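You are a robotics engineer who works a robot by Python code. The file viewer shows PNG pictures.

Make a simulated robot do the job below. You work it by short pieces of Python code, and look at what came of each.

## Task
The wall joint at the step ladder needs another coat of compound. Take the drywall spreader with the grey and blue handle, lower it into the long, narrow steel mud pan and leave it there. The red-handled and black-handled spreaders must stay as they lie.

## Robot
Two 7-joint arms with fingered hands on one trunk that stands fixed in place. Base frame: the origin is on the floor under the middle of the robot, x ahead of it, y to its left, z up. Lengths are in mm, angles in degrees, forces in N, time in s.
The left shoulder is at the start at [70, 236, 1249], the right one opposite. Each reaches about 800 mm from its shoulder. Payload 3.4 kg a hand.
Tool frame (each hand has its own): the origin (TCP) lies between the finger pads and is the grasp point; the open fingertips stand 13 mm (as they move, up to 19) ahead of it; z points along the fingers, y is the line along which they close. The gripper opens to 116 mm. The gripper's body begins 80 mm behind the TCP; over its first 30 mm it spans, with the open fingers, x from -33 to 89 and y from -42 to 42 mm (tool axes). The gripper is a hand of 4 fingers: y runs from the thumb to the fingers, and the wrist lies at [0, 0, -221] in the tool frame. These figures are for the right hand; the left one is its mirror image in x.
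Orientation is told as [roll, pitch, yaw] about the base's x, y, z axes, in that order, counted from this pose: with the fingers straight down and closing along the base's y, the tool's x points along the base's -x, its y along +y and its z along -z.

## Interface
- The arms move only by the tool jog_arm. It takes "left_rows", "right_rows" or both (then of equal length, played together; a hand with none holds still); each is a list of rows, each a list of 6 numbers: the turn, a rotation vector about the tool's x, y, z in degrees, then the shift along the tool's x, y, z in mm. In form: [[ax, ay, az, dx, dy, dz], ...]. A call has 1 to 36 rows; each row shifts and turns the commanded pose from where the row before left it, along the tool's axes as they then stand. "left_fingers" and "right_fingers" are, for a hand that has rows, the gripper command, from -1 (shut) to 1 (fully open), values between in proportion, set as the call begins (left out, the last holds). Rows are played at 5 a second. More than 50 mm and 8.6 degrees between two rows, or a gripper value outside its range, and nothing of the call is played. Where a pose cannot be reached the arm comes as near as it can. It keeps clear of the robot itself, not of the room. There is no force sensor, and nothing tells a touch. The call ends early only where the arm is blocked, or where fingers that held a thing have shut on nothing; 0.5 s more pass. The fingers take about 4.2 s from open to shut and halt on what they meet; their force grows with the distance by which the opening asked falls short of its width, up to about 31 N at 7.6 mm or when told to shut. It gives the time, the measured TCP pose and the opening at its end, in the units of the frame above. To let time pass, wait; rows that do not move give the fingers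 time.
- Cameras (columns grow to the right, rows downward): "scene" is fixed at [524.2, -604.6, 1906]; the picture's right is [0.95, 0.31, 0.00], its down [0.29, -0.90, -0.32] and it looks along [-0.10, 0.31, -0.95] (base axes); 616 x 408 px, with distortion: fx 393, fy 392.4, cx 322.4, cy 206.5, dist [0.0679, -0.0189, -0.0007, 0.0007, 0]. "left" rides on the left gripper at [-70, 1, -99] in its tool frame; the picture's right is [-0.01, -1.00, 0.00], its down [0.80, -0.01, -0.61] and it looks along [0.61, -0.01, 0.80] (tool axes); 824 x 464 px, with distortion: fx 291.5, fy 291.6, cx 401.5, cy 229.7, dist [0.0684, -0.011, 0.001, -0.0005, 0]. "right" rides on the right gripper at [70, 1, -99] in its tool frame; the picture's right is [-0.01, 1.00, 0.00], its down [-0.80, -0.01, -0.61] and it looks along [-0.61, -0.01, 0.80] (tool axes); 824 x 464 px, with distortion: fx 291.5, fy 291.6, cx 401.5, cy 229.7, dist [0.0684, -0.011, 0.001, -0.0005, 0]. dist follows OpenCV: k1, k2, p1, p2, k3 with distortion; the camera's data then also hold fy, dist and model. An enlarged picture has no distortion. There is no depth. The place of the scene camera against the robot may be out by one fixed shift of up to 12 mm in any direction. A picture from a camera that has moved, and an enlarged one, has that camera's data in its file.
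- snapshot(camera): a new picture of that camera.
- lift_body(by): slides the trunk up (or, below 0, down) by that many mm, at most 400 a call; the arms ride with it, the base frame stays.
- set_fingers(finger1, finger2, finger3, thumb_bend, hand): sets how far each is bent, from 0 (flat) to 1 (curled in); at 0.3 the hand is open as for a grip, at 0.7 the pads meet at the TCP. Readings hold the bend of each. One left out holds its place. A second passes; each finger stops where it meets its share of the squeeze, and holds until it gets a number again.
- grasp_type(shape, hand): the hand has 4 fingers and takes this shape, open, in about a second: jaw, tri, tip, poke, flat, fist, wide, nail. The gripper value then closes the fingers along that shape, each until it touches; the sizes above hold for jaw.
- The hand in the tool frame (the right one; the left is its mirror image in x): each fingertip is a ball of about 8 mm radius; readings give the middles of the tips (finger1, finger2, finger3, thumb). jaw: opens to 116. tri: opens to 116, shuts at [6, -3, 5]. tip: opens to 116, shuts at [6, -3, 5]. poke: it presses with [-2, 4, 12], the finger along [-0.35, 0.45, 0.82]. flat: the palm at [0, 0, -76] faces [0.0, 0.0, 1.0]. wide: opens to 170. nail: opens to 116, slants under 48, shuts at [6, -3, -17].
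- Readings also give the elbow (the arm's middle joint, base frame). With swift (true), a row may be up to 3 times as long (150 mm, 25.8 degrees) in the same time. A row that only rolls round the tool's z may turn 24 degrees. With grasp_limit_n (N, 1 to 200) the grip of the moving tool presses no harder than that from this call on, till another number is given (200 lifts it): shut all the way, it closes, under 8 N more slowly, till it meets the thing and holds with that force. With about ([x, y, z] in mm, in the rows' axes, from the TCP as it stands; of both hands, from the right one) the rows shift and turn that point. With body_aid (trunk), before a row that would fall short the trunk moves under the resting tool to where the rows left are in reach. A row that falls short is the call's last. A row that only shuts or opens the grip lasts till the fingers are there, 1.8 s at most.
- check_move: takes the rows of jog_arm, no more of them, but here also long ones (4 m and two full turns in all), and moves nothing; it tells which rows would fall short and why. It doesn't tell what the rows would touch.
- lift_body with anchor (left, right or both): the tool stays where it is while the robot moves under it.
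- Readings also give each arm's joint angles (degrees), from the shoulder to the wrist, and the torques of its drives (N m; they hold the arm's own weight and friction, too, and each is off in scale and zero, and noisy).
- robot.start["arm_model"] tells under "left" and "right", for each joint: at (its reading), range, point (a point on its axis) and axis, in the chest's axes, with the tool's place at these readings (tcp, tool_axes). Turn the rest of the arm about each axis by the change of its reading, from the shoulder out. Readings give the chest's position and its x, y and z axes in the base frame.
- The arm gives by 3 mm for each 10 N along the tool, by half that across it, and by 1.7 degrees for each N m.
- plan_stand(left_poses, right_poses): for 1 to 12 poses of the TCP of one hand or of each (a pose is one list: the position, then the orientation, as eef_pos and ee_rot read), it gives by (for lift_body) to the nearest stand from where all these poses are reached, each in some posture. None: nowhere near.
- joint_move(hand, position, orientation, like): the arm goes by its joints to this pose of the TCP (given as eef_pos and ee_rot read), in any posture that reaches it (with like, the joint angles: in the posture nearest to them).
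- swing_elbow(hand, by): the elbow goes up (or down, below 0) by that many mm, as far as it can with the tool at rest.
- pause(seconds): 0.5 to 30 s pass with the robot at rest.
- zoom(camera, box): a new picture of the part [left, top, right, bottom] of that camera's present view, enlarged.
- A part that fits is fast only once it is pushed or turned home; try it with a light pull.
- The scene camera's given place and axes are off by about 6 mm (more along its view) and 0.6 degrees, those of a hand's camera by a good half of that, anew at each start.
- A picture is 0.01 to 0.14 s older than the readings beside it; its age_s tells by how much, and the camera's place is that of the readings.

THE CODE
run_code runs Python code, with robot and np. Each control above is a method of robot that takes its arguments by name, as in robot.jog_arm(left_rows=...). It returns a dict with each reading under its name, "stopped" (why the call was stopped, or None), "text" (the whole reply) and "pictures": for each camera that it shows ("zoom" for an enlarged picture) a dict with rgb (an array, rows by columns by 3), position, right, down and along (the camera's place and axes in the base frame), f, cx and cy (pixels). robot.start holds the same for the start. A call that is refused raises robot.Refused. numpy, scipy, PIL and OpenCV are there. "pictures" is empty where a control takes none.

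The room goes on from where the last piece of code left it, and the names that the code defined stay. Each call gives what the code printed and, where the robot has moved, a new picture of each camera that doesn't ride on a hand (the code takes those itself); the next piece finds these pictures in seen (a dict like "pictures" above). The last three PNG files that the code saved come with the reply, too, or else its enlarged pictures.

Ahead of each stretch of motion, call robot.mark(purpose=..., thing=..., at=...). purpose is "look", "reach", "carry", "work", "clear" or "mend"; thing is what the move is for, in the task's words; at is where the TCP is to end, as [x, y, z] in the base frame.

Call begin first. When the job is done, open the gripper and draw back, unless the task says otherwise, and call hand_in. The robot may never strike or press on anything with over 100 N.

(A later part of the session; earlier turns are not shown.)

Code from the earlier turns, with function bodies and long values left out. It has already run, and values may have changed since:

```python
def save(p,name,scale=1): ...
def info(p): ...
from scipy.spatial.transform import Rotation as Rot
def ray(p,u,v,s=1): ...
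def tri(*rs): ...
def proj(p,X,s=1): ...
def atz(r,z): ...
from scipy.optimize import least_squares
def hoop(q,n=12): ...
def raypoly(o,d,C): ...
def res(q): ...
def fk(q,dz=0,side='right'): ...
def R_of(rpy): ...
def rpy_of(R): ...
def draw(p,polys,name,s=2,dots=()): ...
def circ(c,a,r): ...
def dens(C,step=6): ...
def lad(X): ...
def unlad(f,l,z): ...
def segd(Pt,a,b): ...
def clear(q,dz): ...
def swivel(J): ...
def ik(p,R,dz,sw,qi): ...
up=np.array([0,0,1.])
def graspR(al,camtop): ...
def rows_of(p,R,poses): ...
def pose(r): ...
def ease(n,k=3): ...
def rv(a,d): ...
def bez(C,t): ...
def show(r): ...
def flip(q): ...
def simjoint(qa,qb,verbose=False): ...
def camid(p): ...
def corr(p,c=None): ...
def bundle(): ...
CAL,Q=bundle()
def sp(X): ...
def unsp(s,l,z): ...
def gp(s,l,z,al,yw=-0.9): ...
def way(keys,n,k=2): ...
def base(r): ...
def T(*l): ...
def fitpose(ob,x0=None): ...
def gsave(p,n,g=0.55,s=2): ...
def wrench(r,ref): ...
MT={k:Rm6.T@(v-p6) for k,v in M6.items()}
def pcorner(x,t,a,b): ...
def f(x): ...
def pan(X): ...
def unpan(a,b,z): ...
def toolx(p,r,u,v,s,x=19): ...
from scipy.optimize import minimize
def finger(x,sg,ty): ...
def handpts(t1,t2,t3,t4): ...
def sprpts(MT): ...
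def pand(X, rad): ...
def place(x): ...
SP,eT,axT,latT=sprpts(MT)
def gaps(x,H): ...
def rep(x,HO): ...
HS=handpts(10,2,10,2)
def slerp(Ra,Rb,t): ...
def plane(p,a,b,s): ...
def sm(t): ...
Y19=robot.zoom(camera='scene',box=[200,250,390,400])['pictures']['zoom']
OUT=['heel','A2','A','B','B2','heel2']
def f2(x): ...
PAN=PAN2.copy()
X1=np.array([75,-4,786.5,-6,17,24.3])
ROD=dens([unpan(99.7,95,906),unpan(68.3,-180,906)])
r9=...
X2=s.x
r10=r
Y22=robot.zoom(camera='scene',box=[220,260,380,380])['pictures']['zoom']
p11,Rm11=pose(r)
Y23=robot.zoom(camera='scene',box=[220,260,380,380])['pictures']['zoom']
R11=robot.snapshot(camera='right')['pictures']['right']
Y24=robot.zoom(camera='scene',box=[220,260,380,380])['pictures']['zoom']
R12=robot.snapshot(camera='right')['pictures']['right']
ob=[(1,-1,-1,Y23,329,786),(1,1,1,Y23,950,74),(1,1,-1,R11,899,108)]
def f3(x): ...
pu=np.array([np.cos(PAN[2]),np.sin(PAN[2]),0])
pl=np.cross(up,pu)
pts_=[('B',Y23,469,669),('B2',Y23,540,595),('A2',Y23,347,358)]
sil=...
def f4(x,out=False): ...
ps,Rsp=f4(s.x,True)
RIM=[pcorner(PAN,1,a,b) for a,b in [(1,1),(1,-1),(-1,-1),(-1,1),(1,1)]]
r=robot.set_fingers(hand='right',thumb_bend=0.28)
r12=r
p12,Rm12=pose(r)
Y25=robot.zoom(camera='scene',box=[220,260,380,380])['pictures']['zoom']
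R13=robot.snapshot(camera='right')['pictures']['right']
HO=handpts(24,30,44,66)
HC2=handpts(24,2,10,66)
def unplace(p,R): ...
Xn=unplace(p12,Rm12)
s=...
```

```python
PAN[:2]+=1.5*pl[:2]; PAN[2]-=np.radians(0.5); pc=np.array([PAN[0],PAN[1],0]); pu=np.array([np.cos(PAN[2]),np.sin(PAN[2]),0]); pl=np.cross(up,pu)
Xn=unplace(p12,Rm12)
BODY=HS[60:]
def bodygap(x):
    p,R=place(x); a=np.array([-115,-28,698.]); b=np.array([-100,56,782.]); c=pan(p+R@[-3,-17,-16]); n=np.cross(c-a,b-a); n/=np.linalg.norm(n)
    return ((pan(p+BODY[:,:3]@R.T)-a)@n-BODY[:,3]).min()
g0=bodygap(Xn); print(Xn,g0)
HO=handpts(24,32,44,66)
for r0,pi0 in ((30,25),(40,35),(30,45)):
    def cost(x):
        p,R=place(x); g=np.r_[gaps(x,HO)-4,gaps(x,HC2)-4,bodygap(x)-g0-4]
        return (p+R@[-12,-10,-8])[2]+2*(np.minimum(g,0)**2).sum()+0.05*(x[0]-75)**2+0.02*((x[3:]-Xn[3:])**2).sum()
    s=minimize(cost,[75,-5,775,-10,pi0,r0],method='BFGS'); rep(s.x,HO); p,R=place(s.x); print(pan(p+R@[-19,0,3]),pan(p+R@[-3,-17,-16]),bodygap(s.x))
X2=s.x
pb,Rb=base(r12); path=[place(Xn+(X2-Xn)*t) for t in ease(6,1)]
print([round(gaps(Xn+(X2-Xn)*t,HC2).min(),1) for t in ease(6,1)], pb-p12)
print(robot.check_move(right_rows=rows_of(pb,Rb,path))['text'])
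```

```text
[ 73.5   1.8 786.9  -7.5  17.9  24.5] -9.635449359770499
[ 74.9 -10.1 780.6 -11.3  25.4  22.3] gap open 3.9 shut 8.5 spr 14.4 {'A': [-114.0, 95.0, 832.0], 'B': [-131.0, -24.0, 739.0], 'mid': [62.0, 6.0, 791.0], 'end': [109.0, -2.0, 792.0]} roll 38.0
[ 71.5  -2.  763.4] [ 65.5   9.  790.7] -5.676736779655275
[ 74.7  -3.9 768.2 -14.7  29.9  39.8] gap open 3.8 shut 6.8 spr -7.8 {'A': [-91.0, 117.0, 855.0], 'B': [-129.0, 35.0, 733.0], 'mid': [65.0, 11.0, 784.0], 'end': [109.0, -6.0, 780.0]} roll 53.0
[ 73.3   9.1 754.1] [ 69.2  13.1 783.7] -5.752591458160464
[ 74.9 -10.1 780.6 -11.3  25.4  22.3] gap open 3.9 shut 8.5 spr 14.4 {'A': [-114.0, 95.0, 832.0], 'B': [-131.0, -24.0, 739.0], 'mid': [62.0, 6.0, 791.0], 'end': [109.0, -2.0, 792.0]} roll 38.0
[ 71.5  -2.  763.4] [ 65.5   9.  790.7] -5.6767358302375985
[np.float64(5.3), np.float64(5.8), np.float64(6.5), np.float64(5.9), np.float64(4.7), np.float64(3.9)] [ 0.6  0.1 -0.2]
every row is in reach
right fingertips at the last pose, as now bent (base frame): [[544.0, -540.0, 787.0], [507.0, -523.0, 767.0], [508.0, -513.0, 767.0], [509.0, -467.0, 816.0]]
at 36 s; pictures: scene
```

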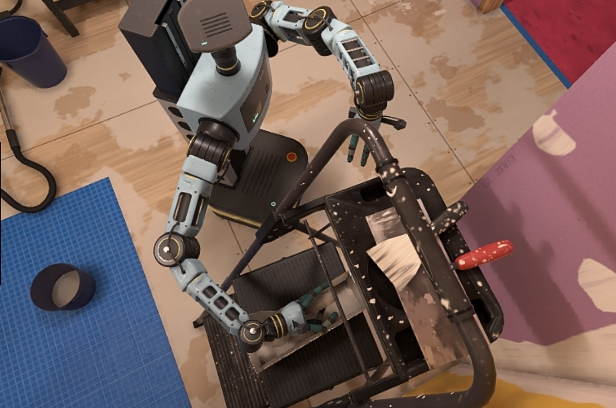

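```python
X2=np.array([74.7,-3.9,768.5,-14.7,29.9,39.8])
path=[place(Xn+(X2-Xn)*t) for t in ease(7,2)]; g=[round(gaps(Xn+(X2-Xn)*t,HC2).min(),1) for t in ease(7,2)]; print(g)
rows=rows_of(pb,Rb,path); c=robot.check_move(right_rows=rows)['text']; print(c)
if min(g)>2 and c.startswith('every'):
    robot.mark(purpose='carry',thing='drywall spreader with the grey and blue handle',at=path[-1][0].tolist())
    r=robot.jog_arm(right_rows=rows); r13=r; p13,Rm13=pose(r); print(r['stopped'],unplace(p13,Rm13),wrench(r,r12)[0])
    Y26=robot.zoom(camera='scene',box=[220,260,380,380])['pictures']['zoom']
    R14=robot.snapshot(camera='right')['pictures']['right']
    RIM=[pcorner(PAN,1,a,b) for a,b in [(1,1),(1,-1),(-1,-1),(-1,1),(1,1)]]
    draw(corr(Y26),[RIM],'g1.png'); gsave(R14,'g2.png',.7)
```

```text
[np.float64(5.2), np.float64(5.3), np.float64(4.2), np.float64(3.5), np.float64(3.6), np.float64(3.8), np.float64(4.0)]
every row is in reach
right fingertips at the last pose, as now bent (base frame): [[536.0, -541.0, 766.0], [500.0, -513.0, 758.0], [504.0, -504.0, 760.0], [524.0, -469.0, 815.0]]
None [ 74.1  -2.9 766.1 -15.6  29.6  39.7] [ 4.8  1.7 -1.8]
at 38 s; pictures: scene, g1.png, g2.png
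```

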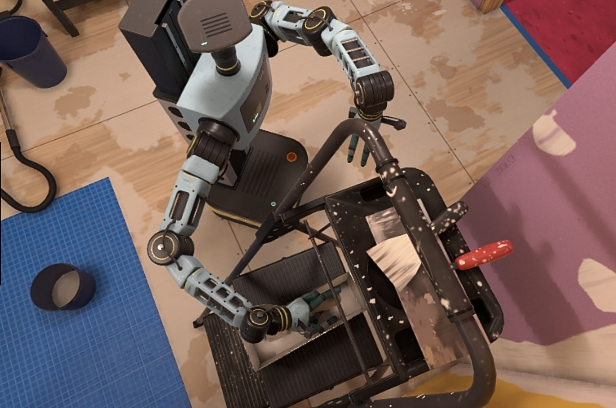

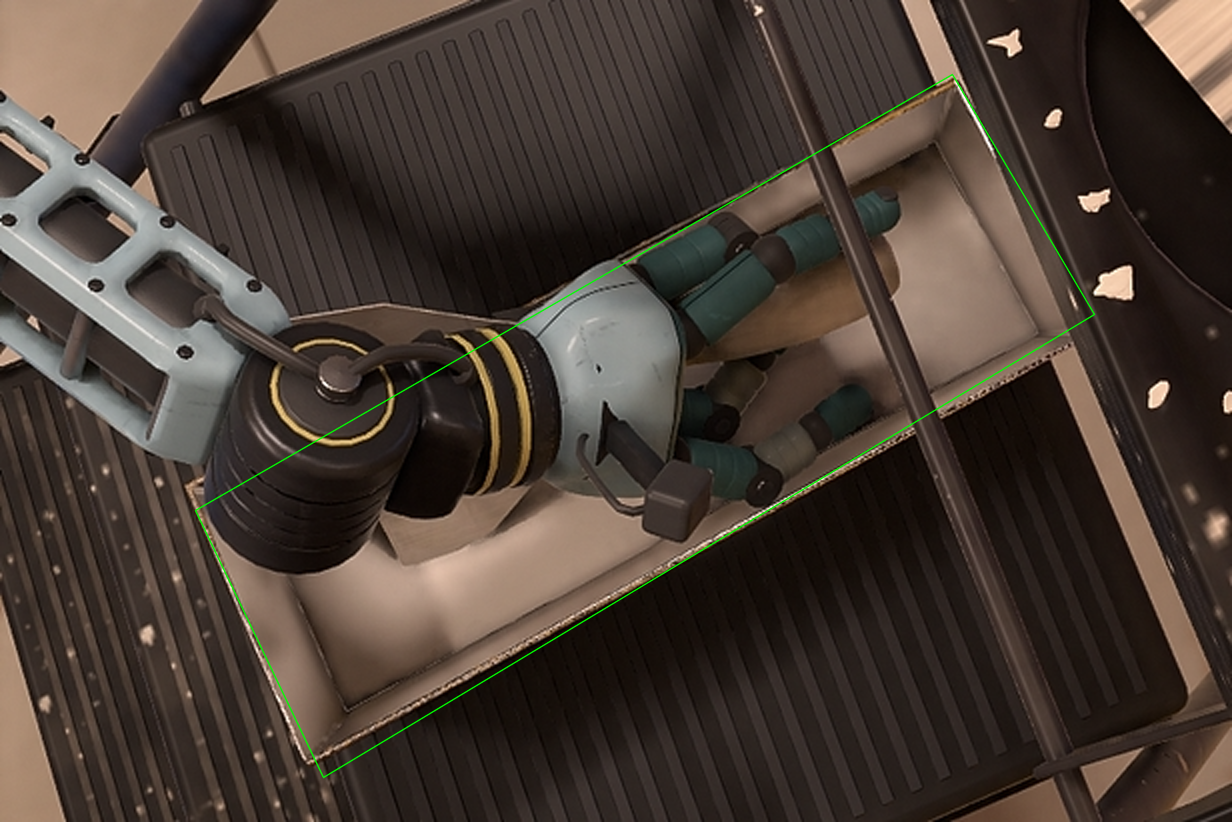

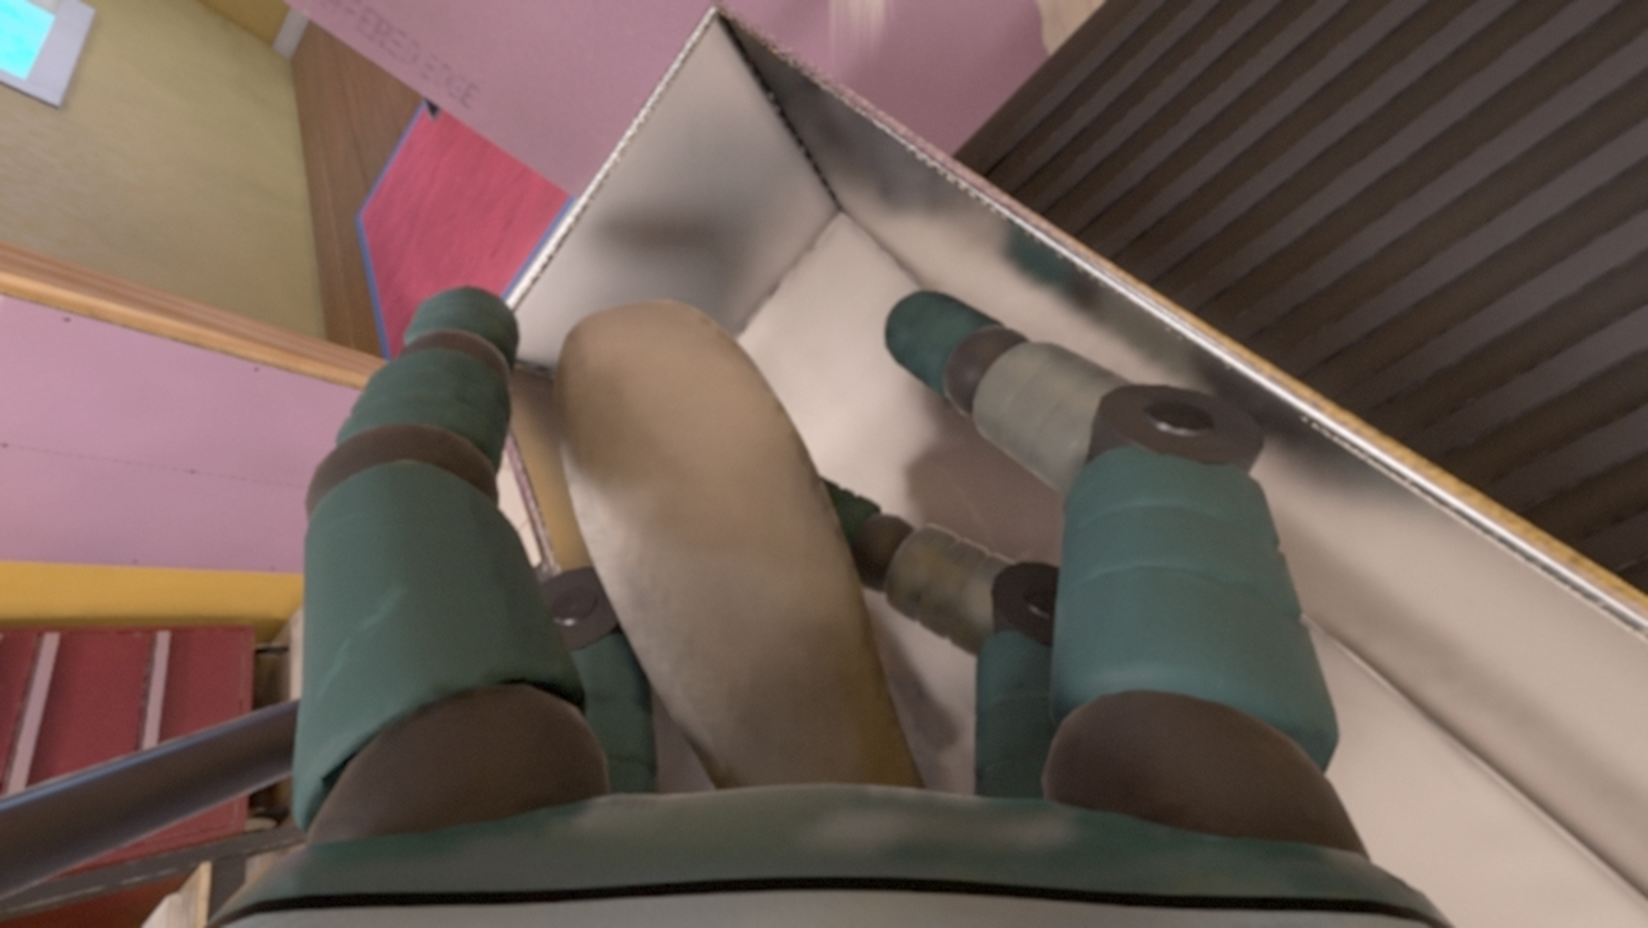

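```python
robot.mark(purpose='clear',thing='drywall spreader with the grey and blue handle',at=p13.tolist())
r=robot.set_fingers(hand='right',finger2=0.54,finger3=0.45); print(r['right_fingertips'])
r=robot.pause(seconds=0.7); r14=r; show(r); p14,Rm14=pose(r); print(unplace(p14,Rm14),wrench(r,r13)[0])
Y27=robot.zoom(camera='scene',box=[220,260,380,380])['pictures']['zoom']
R15=robot.snapshot(camera='right')['pictures']['right']
draw(corr(Y27),[RIM],'g1.png'); gsave(R15,'g2.png',.7)
```

```text
[[19.0, 22.1, 5.7], [-19.4, 32.9, 4.8], [-19.5, -43.3, 4.4], [18.7, -67.3, 3.2]]
stopped None
time_s 40.5
right_eef_pos [517.4, -517.8, 767.2]
right_ee_rot [-48.8, 42.3, 152.4]
right_grip_width 74.9
right_bend [0.6, 0.54, 0.45, 0.3]
right_fingertips [[19.0, 22.1, 5.7], [-18.4, 32.3, 4.3], [-19.5, -43.3, 4.4], [19.8, -68.1, 4.8]]
right_joint angles [-31.0, 77.3, 35.9, 81.1, -49.6, 55.8, -114.5]
right_joint torques [3.3, 14.97, 4.68, 1.73, 0.56, -0.24, 0.0]
right_elbow [67.0, -506.1, 870.8]
chest position [2.2, -1.6, 918.9]
[ 75.6  -4.4 767.2 -15.9  29.2  39.6] [0.3 0.4 0.6]
at 40 s; pictures: scene, g1.png, g2.png
```

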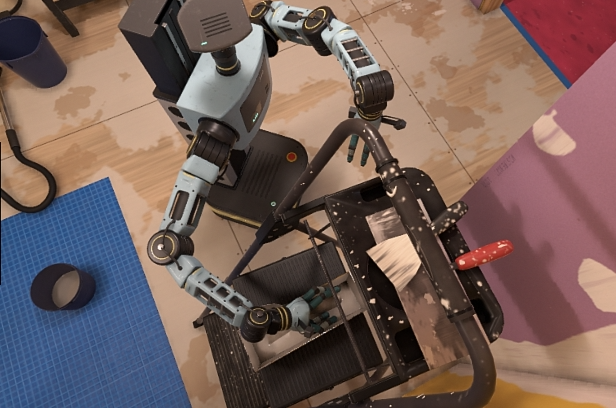

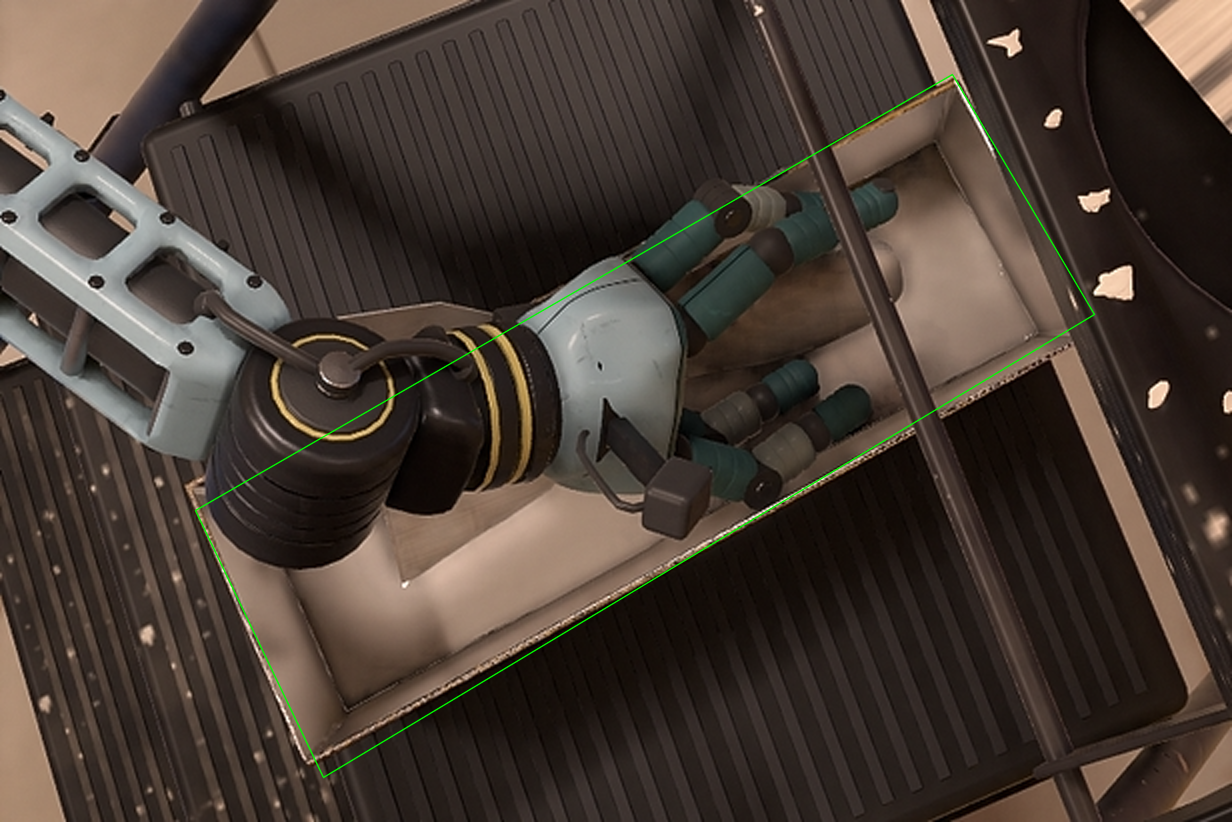

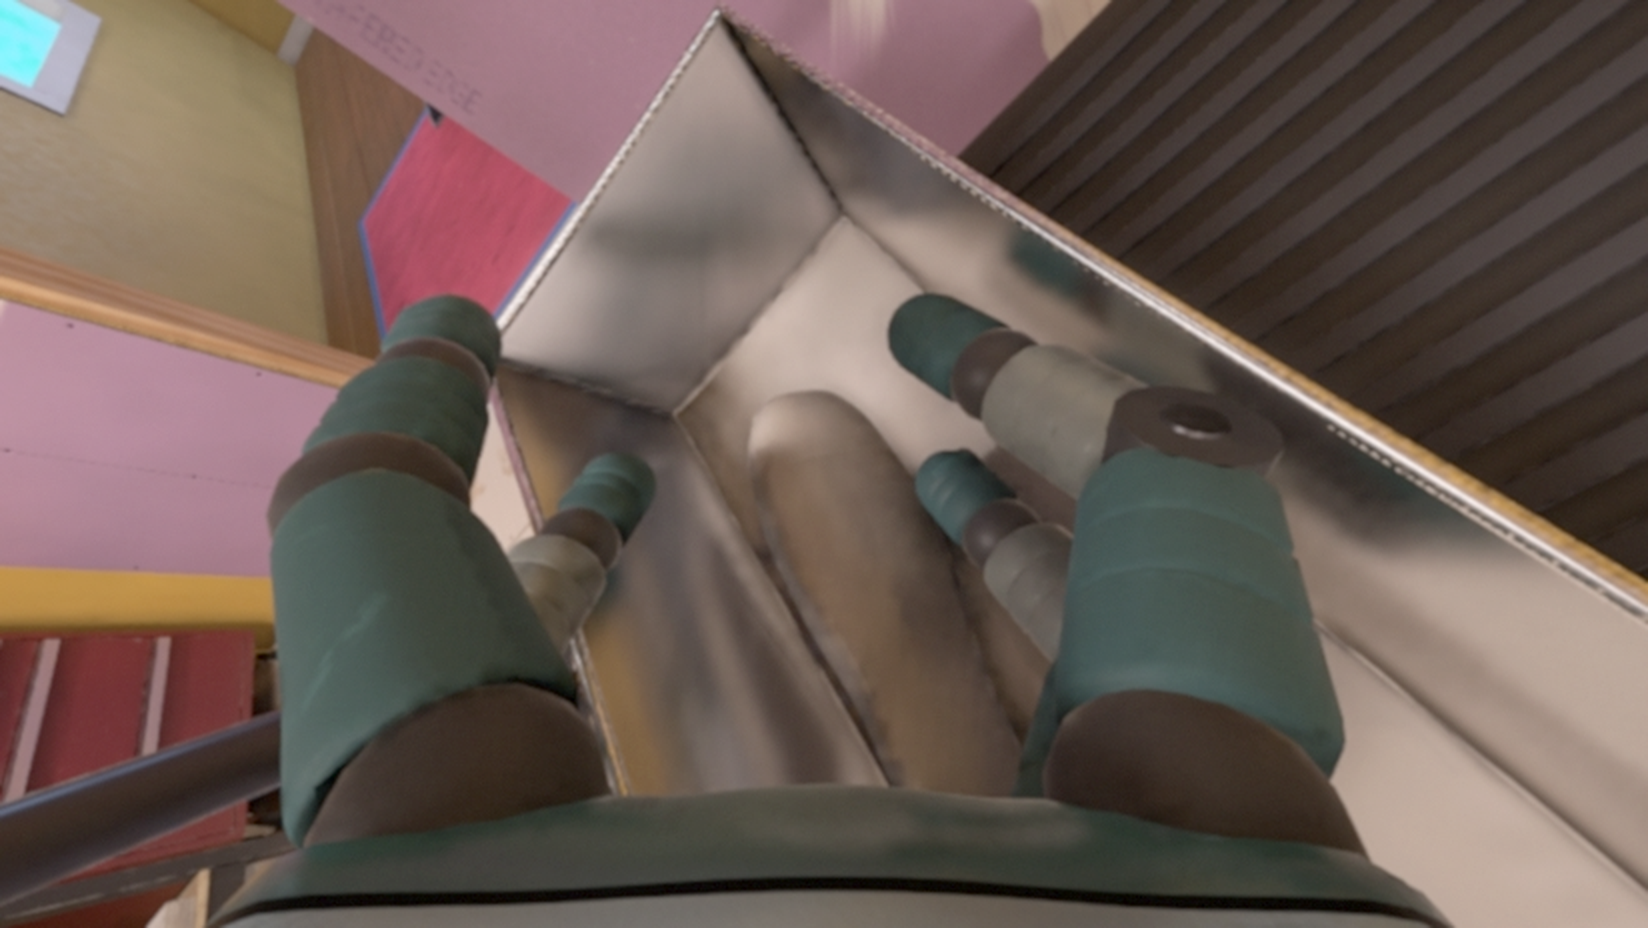

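```python
pb,Rb=base(r14); Rend=place([0,0,0,-12,32,15])[1]
END=unpan(-35,5,960)
ts=ease(16,2); path=[(bez([pb,unpan(70,0,830),unpan(-10,3,850),END],t),slerp(Rb,Rend,sm((t-.2)/.8))) for t in ts]
HO=handpts(22,33,44,66); HF=handpts(66,66,66,66); G=[]
for i,(p,R) in enumerate(path):
    H=HO if i<10 else HF; W=p+H[:,:3]@R.T; g=pand(pan(W),H[:,3]).min(); gr=(np.linalg.norm(W[:,None]-ROD[None],axis=2)-H[:,3:]).min()-7; G.append((g,gr)); print(pan(p),round(g,1),round(gr))
rows=rows_of(pb,Rb,path); c=robot.check_move(right_rows=rows)['text']; print(c); G=np.array(G)
if G[:,0].min()>2 and G[:,1].min()>12 and c.startswith('every'):
    robot.mark(purpose='clear',thing='drywall spreader with the grey and blue handle',at=END.tolist())
    r=robot.jog_arm(right_rows=rows[:10]); print(r['stopped'])
    if r['stopped'] is None: r=robot.jog_arm(right_rows=rows[10:],right_fingers=1)
    r15=r; show(r)
    Y28=robot.zoom(camera='scene',box=[200,250,390,400])['pictures']['zoom']
    R16=robot.snapshot(camera='right')['pictures']['right']
    Y29=robot.zoom(camera='scene',box=[280,140,540,330])['pictures']['zoom']
    gsave(Y28,'g1.png',.8); gsave(R16,'g2.png',.8); save(Y29,'g3.png',2)
```

```text
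[ 73.9  -3.8 772.6] 5.7 55
[ 72.3  -3.2 780.9] 8.3 48
[ 68.2  -2.4 792.5] 15.0 39
[ 62.4  -1.6 803.5] 21.8 31
[ 55.1  -0.9 814. ] 30.1 25
[ 46.7  -0.1 824.4] 34.9 18
[ 37.3   0.6 835. ] 37.9 13
[ 27.4   1.2 846. ] 43.2 14
[ 17.2   1.9 857.8] 51.0 20
[  6.9   2.5 870.6] 61.1 31
[ -3.2   3.  884.7] 53.9 44
[-12.6   3.6 900.4] 71.7 58
[-21.3   4.1 918. ] 91.1 73
[-28.8   4.6 937.8] 112.2 90
[-33.1   4.9 952.3] 127.1 102
[-35.   5. 960.] 134.9 108
every row is in reach
right fingertips at the last pose, as now bent (base frame): [[461.0, -608.0, 968.0], [444.0, -620.0, 935.0], [409.0, -555.0, 952.0], [419.0, -531.0, 988.0]]
None
stopped None
time_s 44.8
right_eef_pos [435.8, -593.0, 960.4]
right_ee_rot [-23.1, 55.1, -171.6]
right_grip_width 115.3
right_bend [0.3, 0.3, 0.3, 0.3]
right_fingertips [[18.6, 66.0, 4.9], [-19.0, 66.4, 4.7], [-18.9, -65.9, 4.0], [18.8, -65.9, 5.1]]
right_joint angles [-20.1, 89.6, 57.5, 56.8, -57.3, 94.7, -131.9]
right_joint torques [3.14, 19.35, 3.7, 2.24, 0.59, -0.22, -0.01]
right_elbow [92.0, -509.4, 935.0]
chest position [2.1, -1.7, 918.9]
at 45 s; pictures: scene, g1.png, g2.png, g3.png
```

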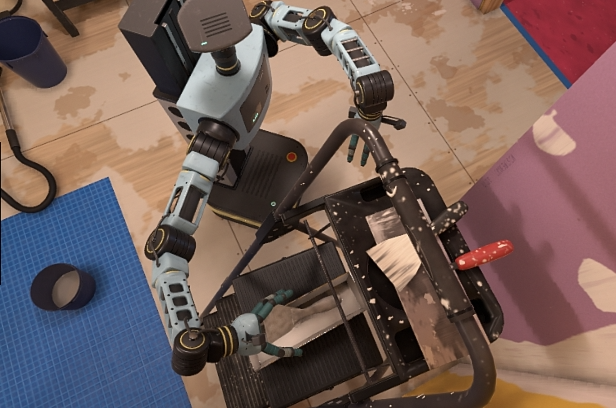

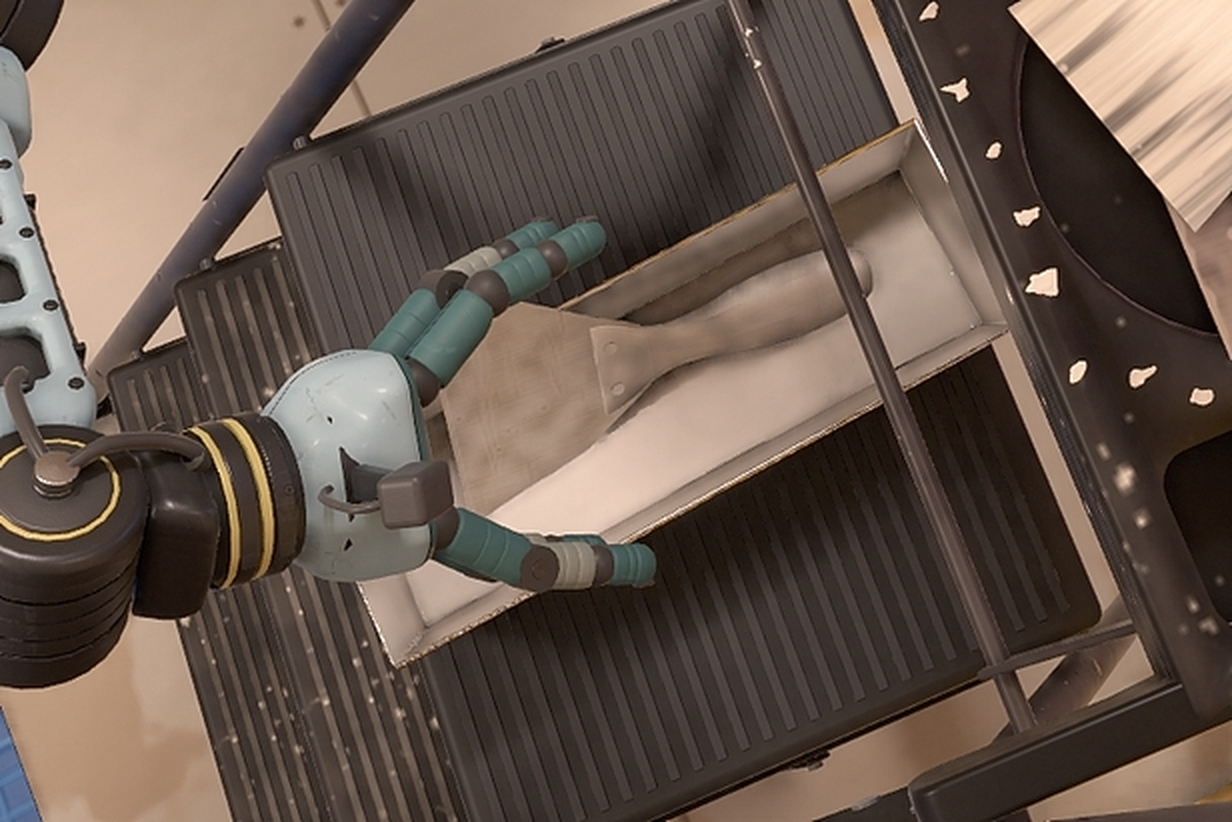

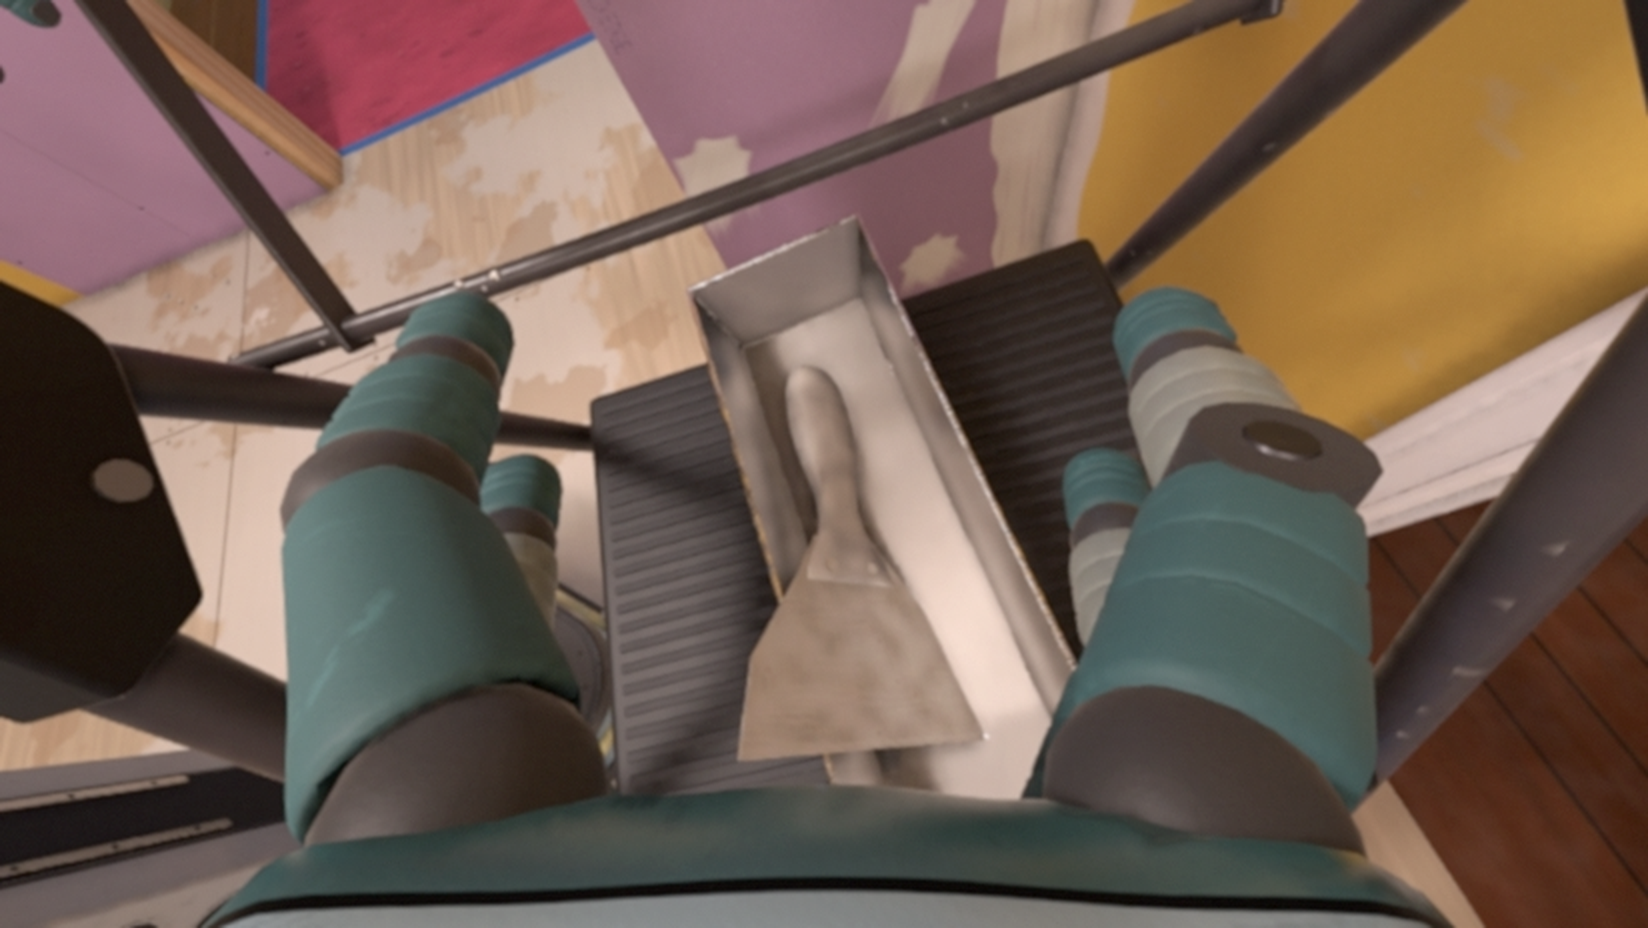

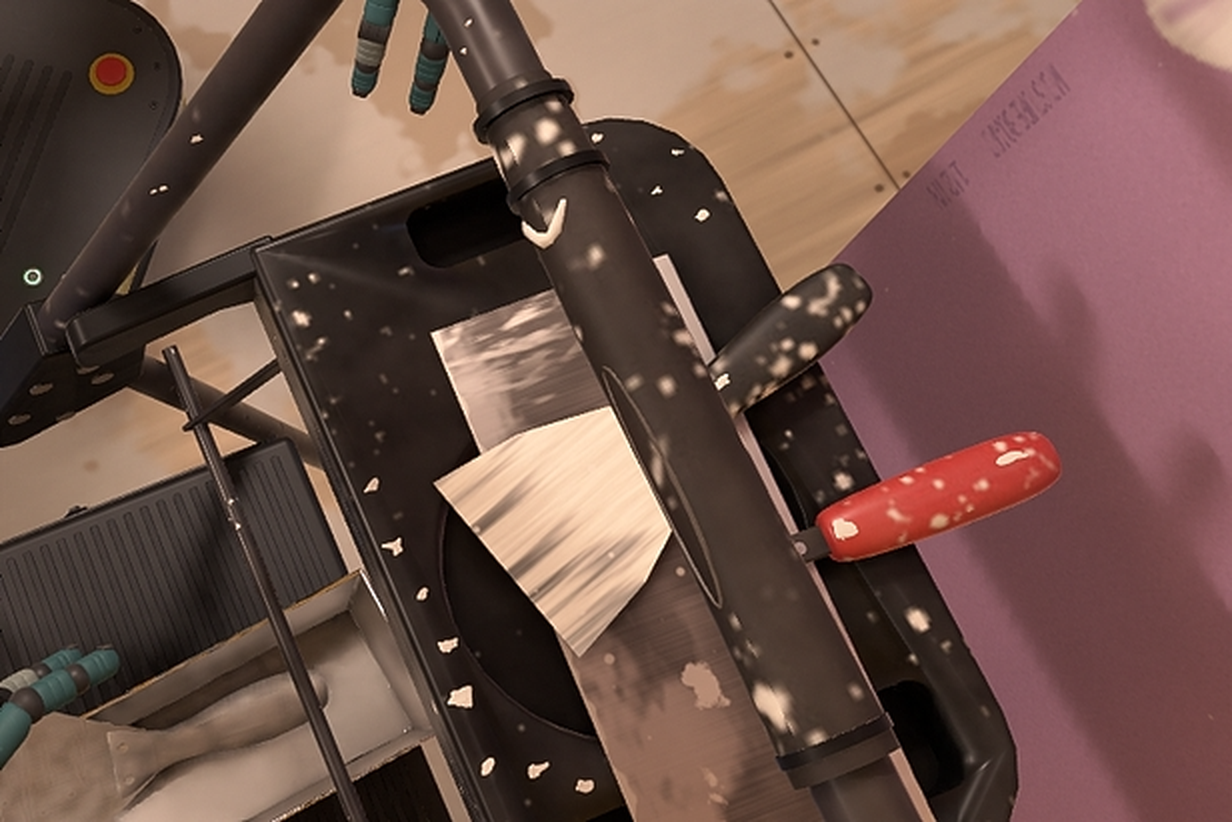

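```python
for k,l in {'rivet1':[(Y28,611,347),(R16,834,566)],'rivet2':[(Y28,617,389),(R16,873,567)],'blade upper shoulder':[(Y28,516,302),(R16,749,660)],'blade low corner':[(Y28,468,533),(R16,985,737)],'handle end':[(Y28,872,272),(R16,803,366)]}.items():
    X,e=tri(*[ray(corr(p),u,v,2) for p,u,v in l]); print(k,pan(X),e)
print('pan corner shift',atz(ray(corr(Y28),396,667,2),781)-atz(ray(corr(Y19),391,655,2),781),atz(ray(corr(Y28),916,119,2),781)-atz(ray(corr(Y19),917,115,2),781))
print('red corner',atz(ray(corr(Y29),431,333,2),1118)-Q['redc'][0],'red rivet',atz(ray(corr(Y29),801,549,2),1126)-Q['rriv'][0],'black corner',atz(ray(corr(Y29),434,484,2),1119)-Q['blk'][0])
```

```text
rivet1 [-17.6  34.4 755.7] [1.6, 1.6]
rivet2 [-24.7  15.6 746.8] [1.8, 1.8]
blade upper shoulder [-49.9  72.5 817.4] [5.5, 5.5]
blade low corner [-135.7   -1.4  595.1] [3.6, 3.6]
handle end [119.5   5.5 729. ] [4.8, 4.8]
pan corner shift [ 4.2 -4.2  0. ] [ 0.1 -2.1  0. ]
red corner [ -0.8  -8.  -10.3] red rivet [ 2.  -1.4 -4.6] black corner [ 0.4 -8.  -5.8]
at 45 s; pictures: none, as the robot has not moved
```

Request:
hand_in()

```text
Handed in.
```

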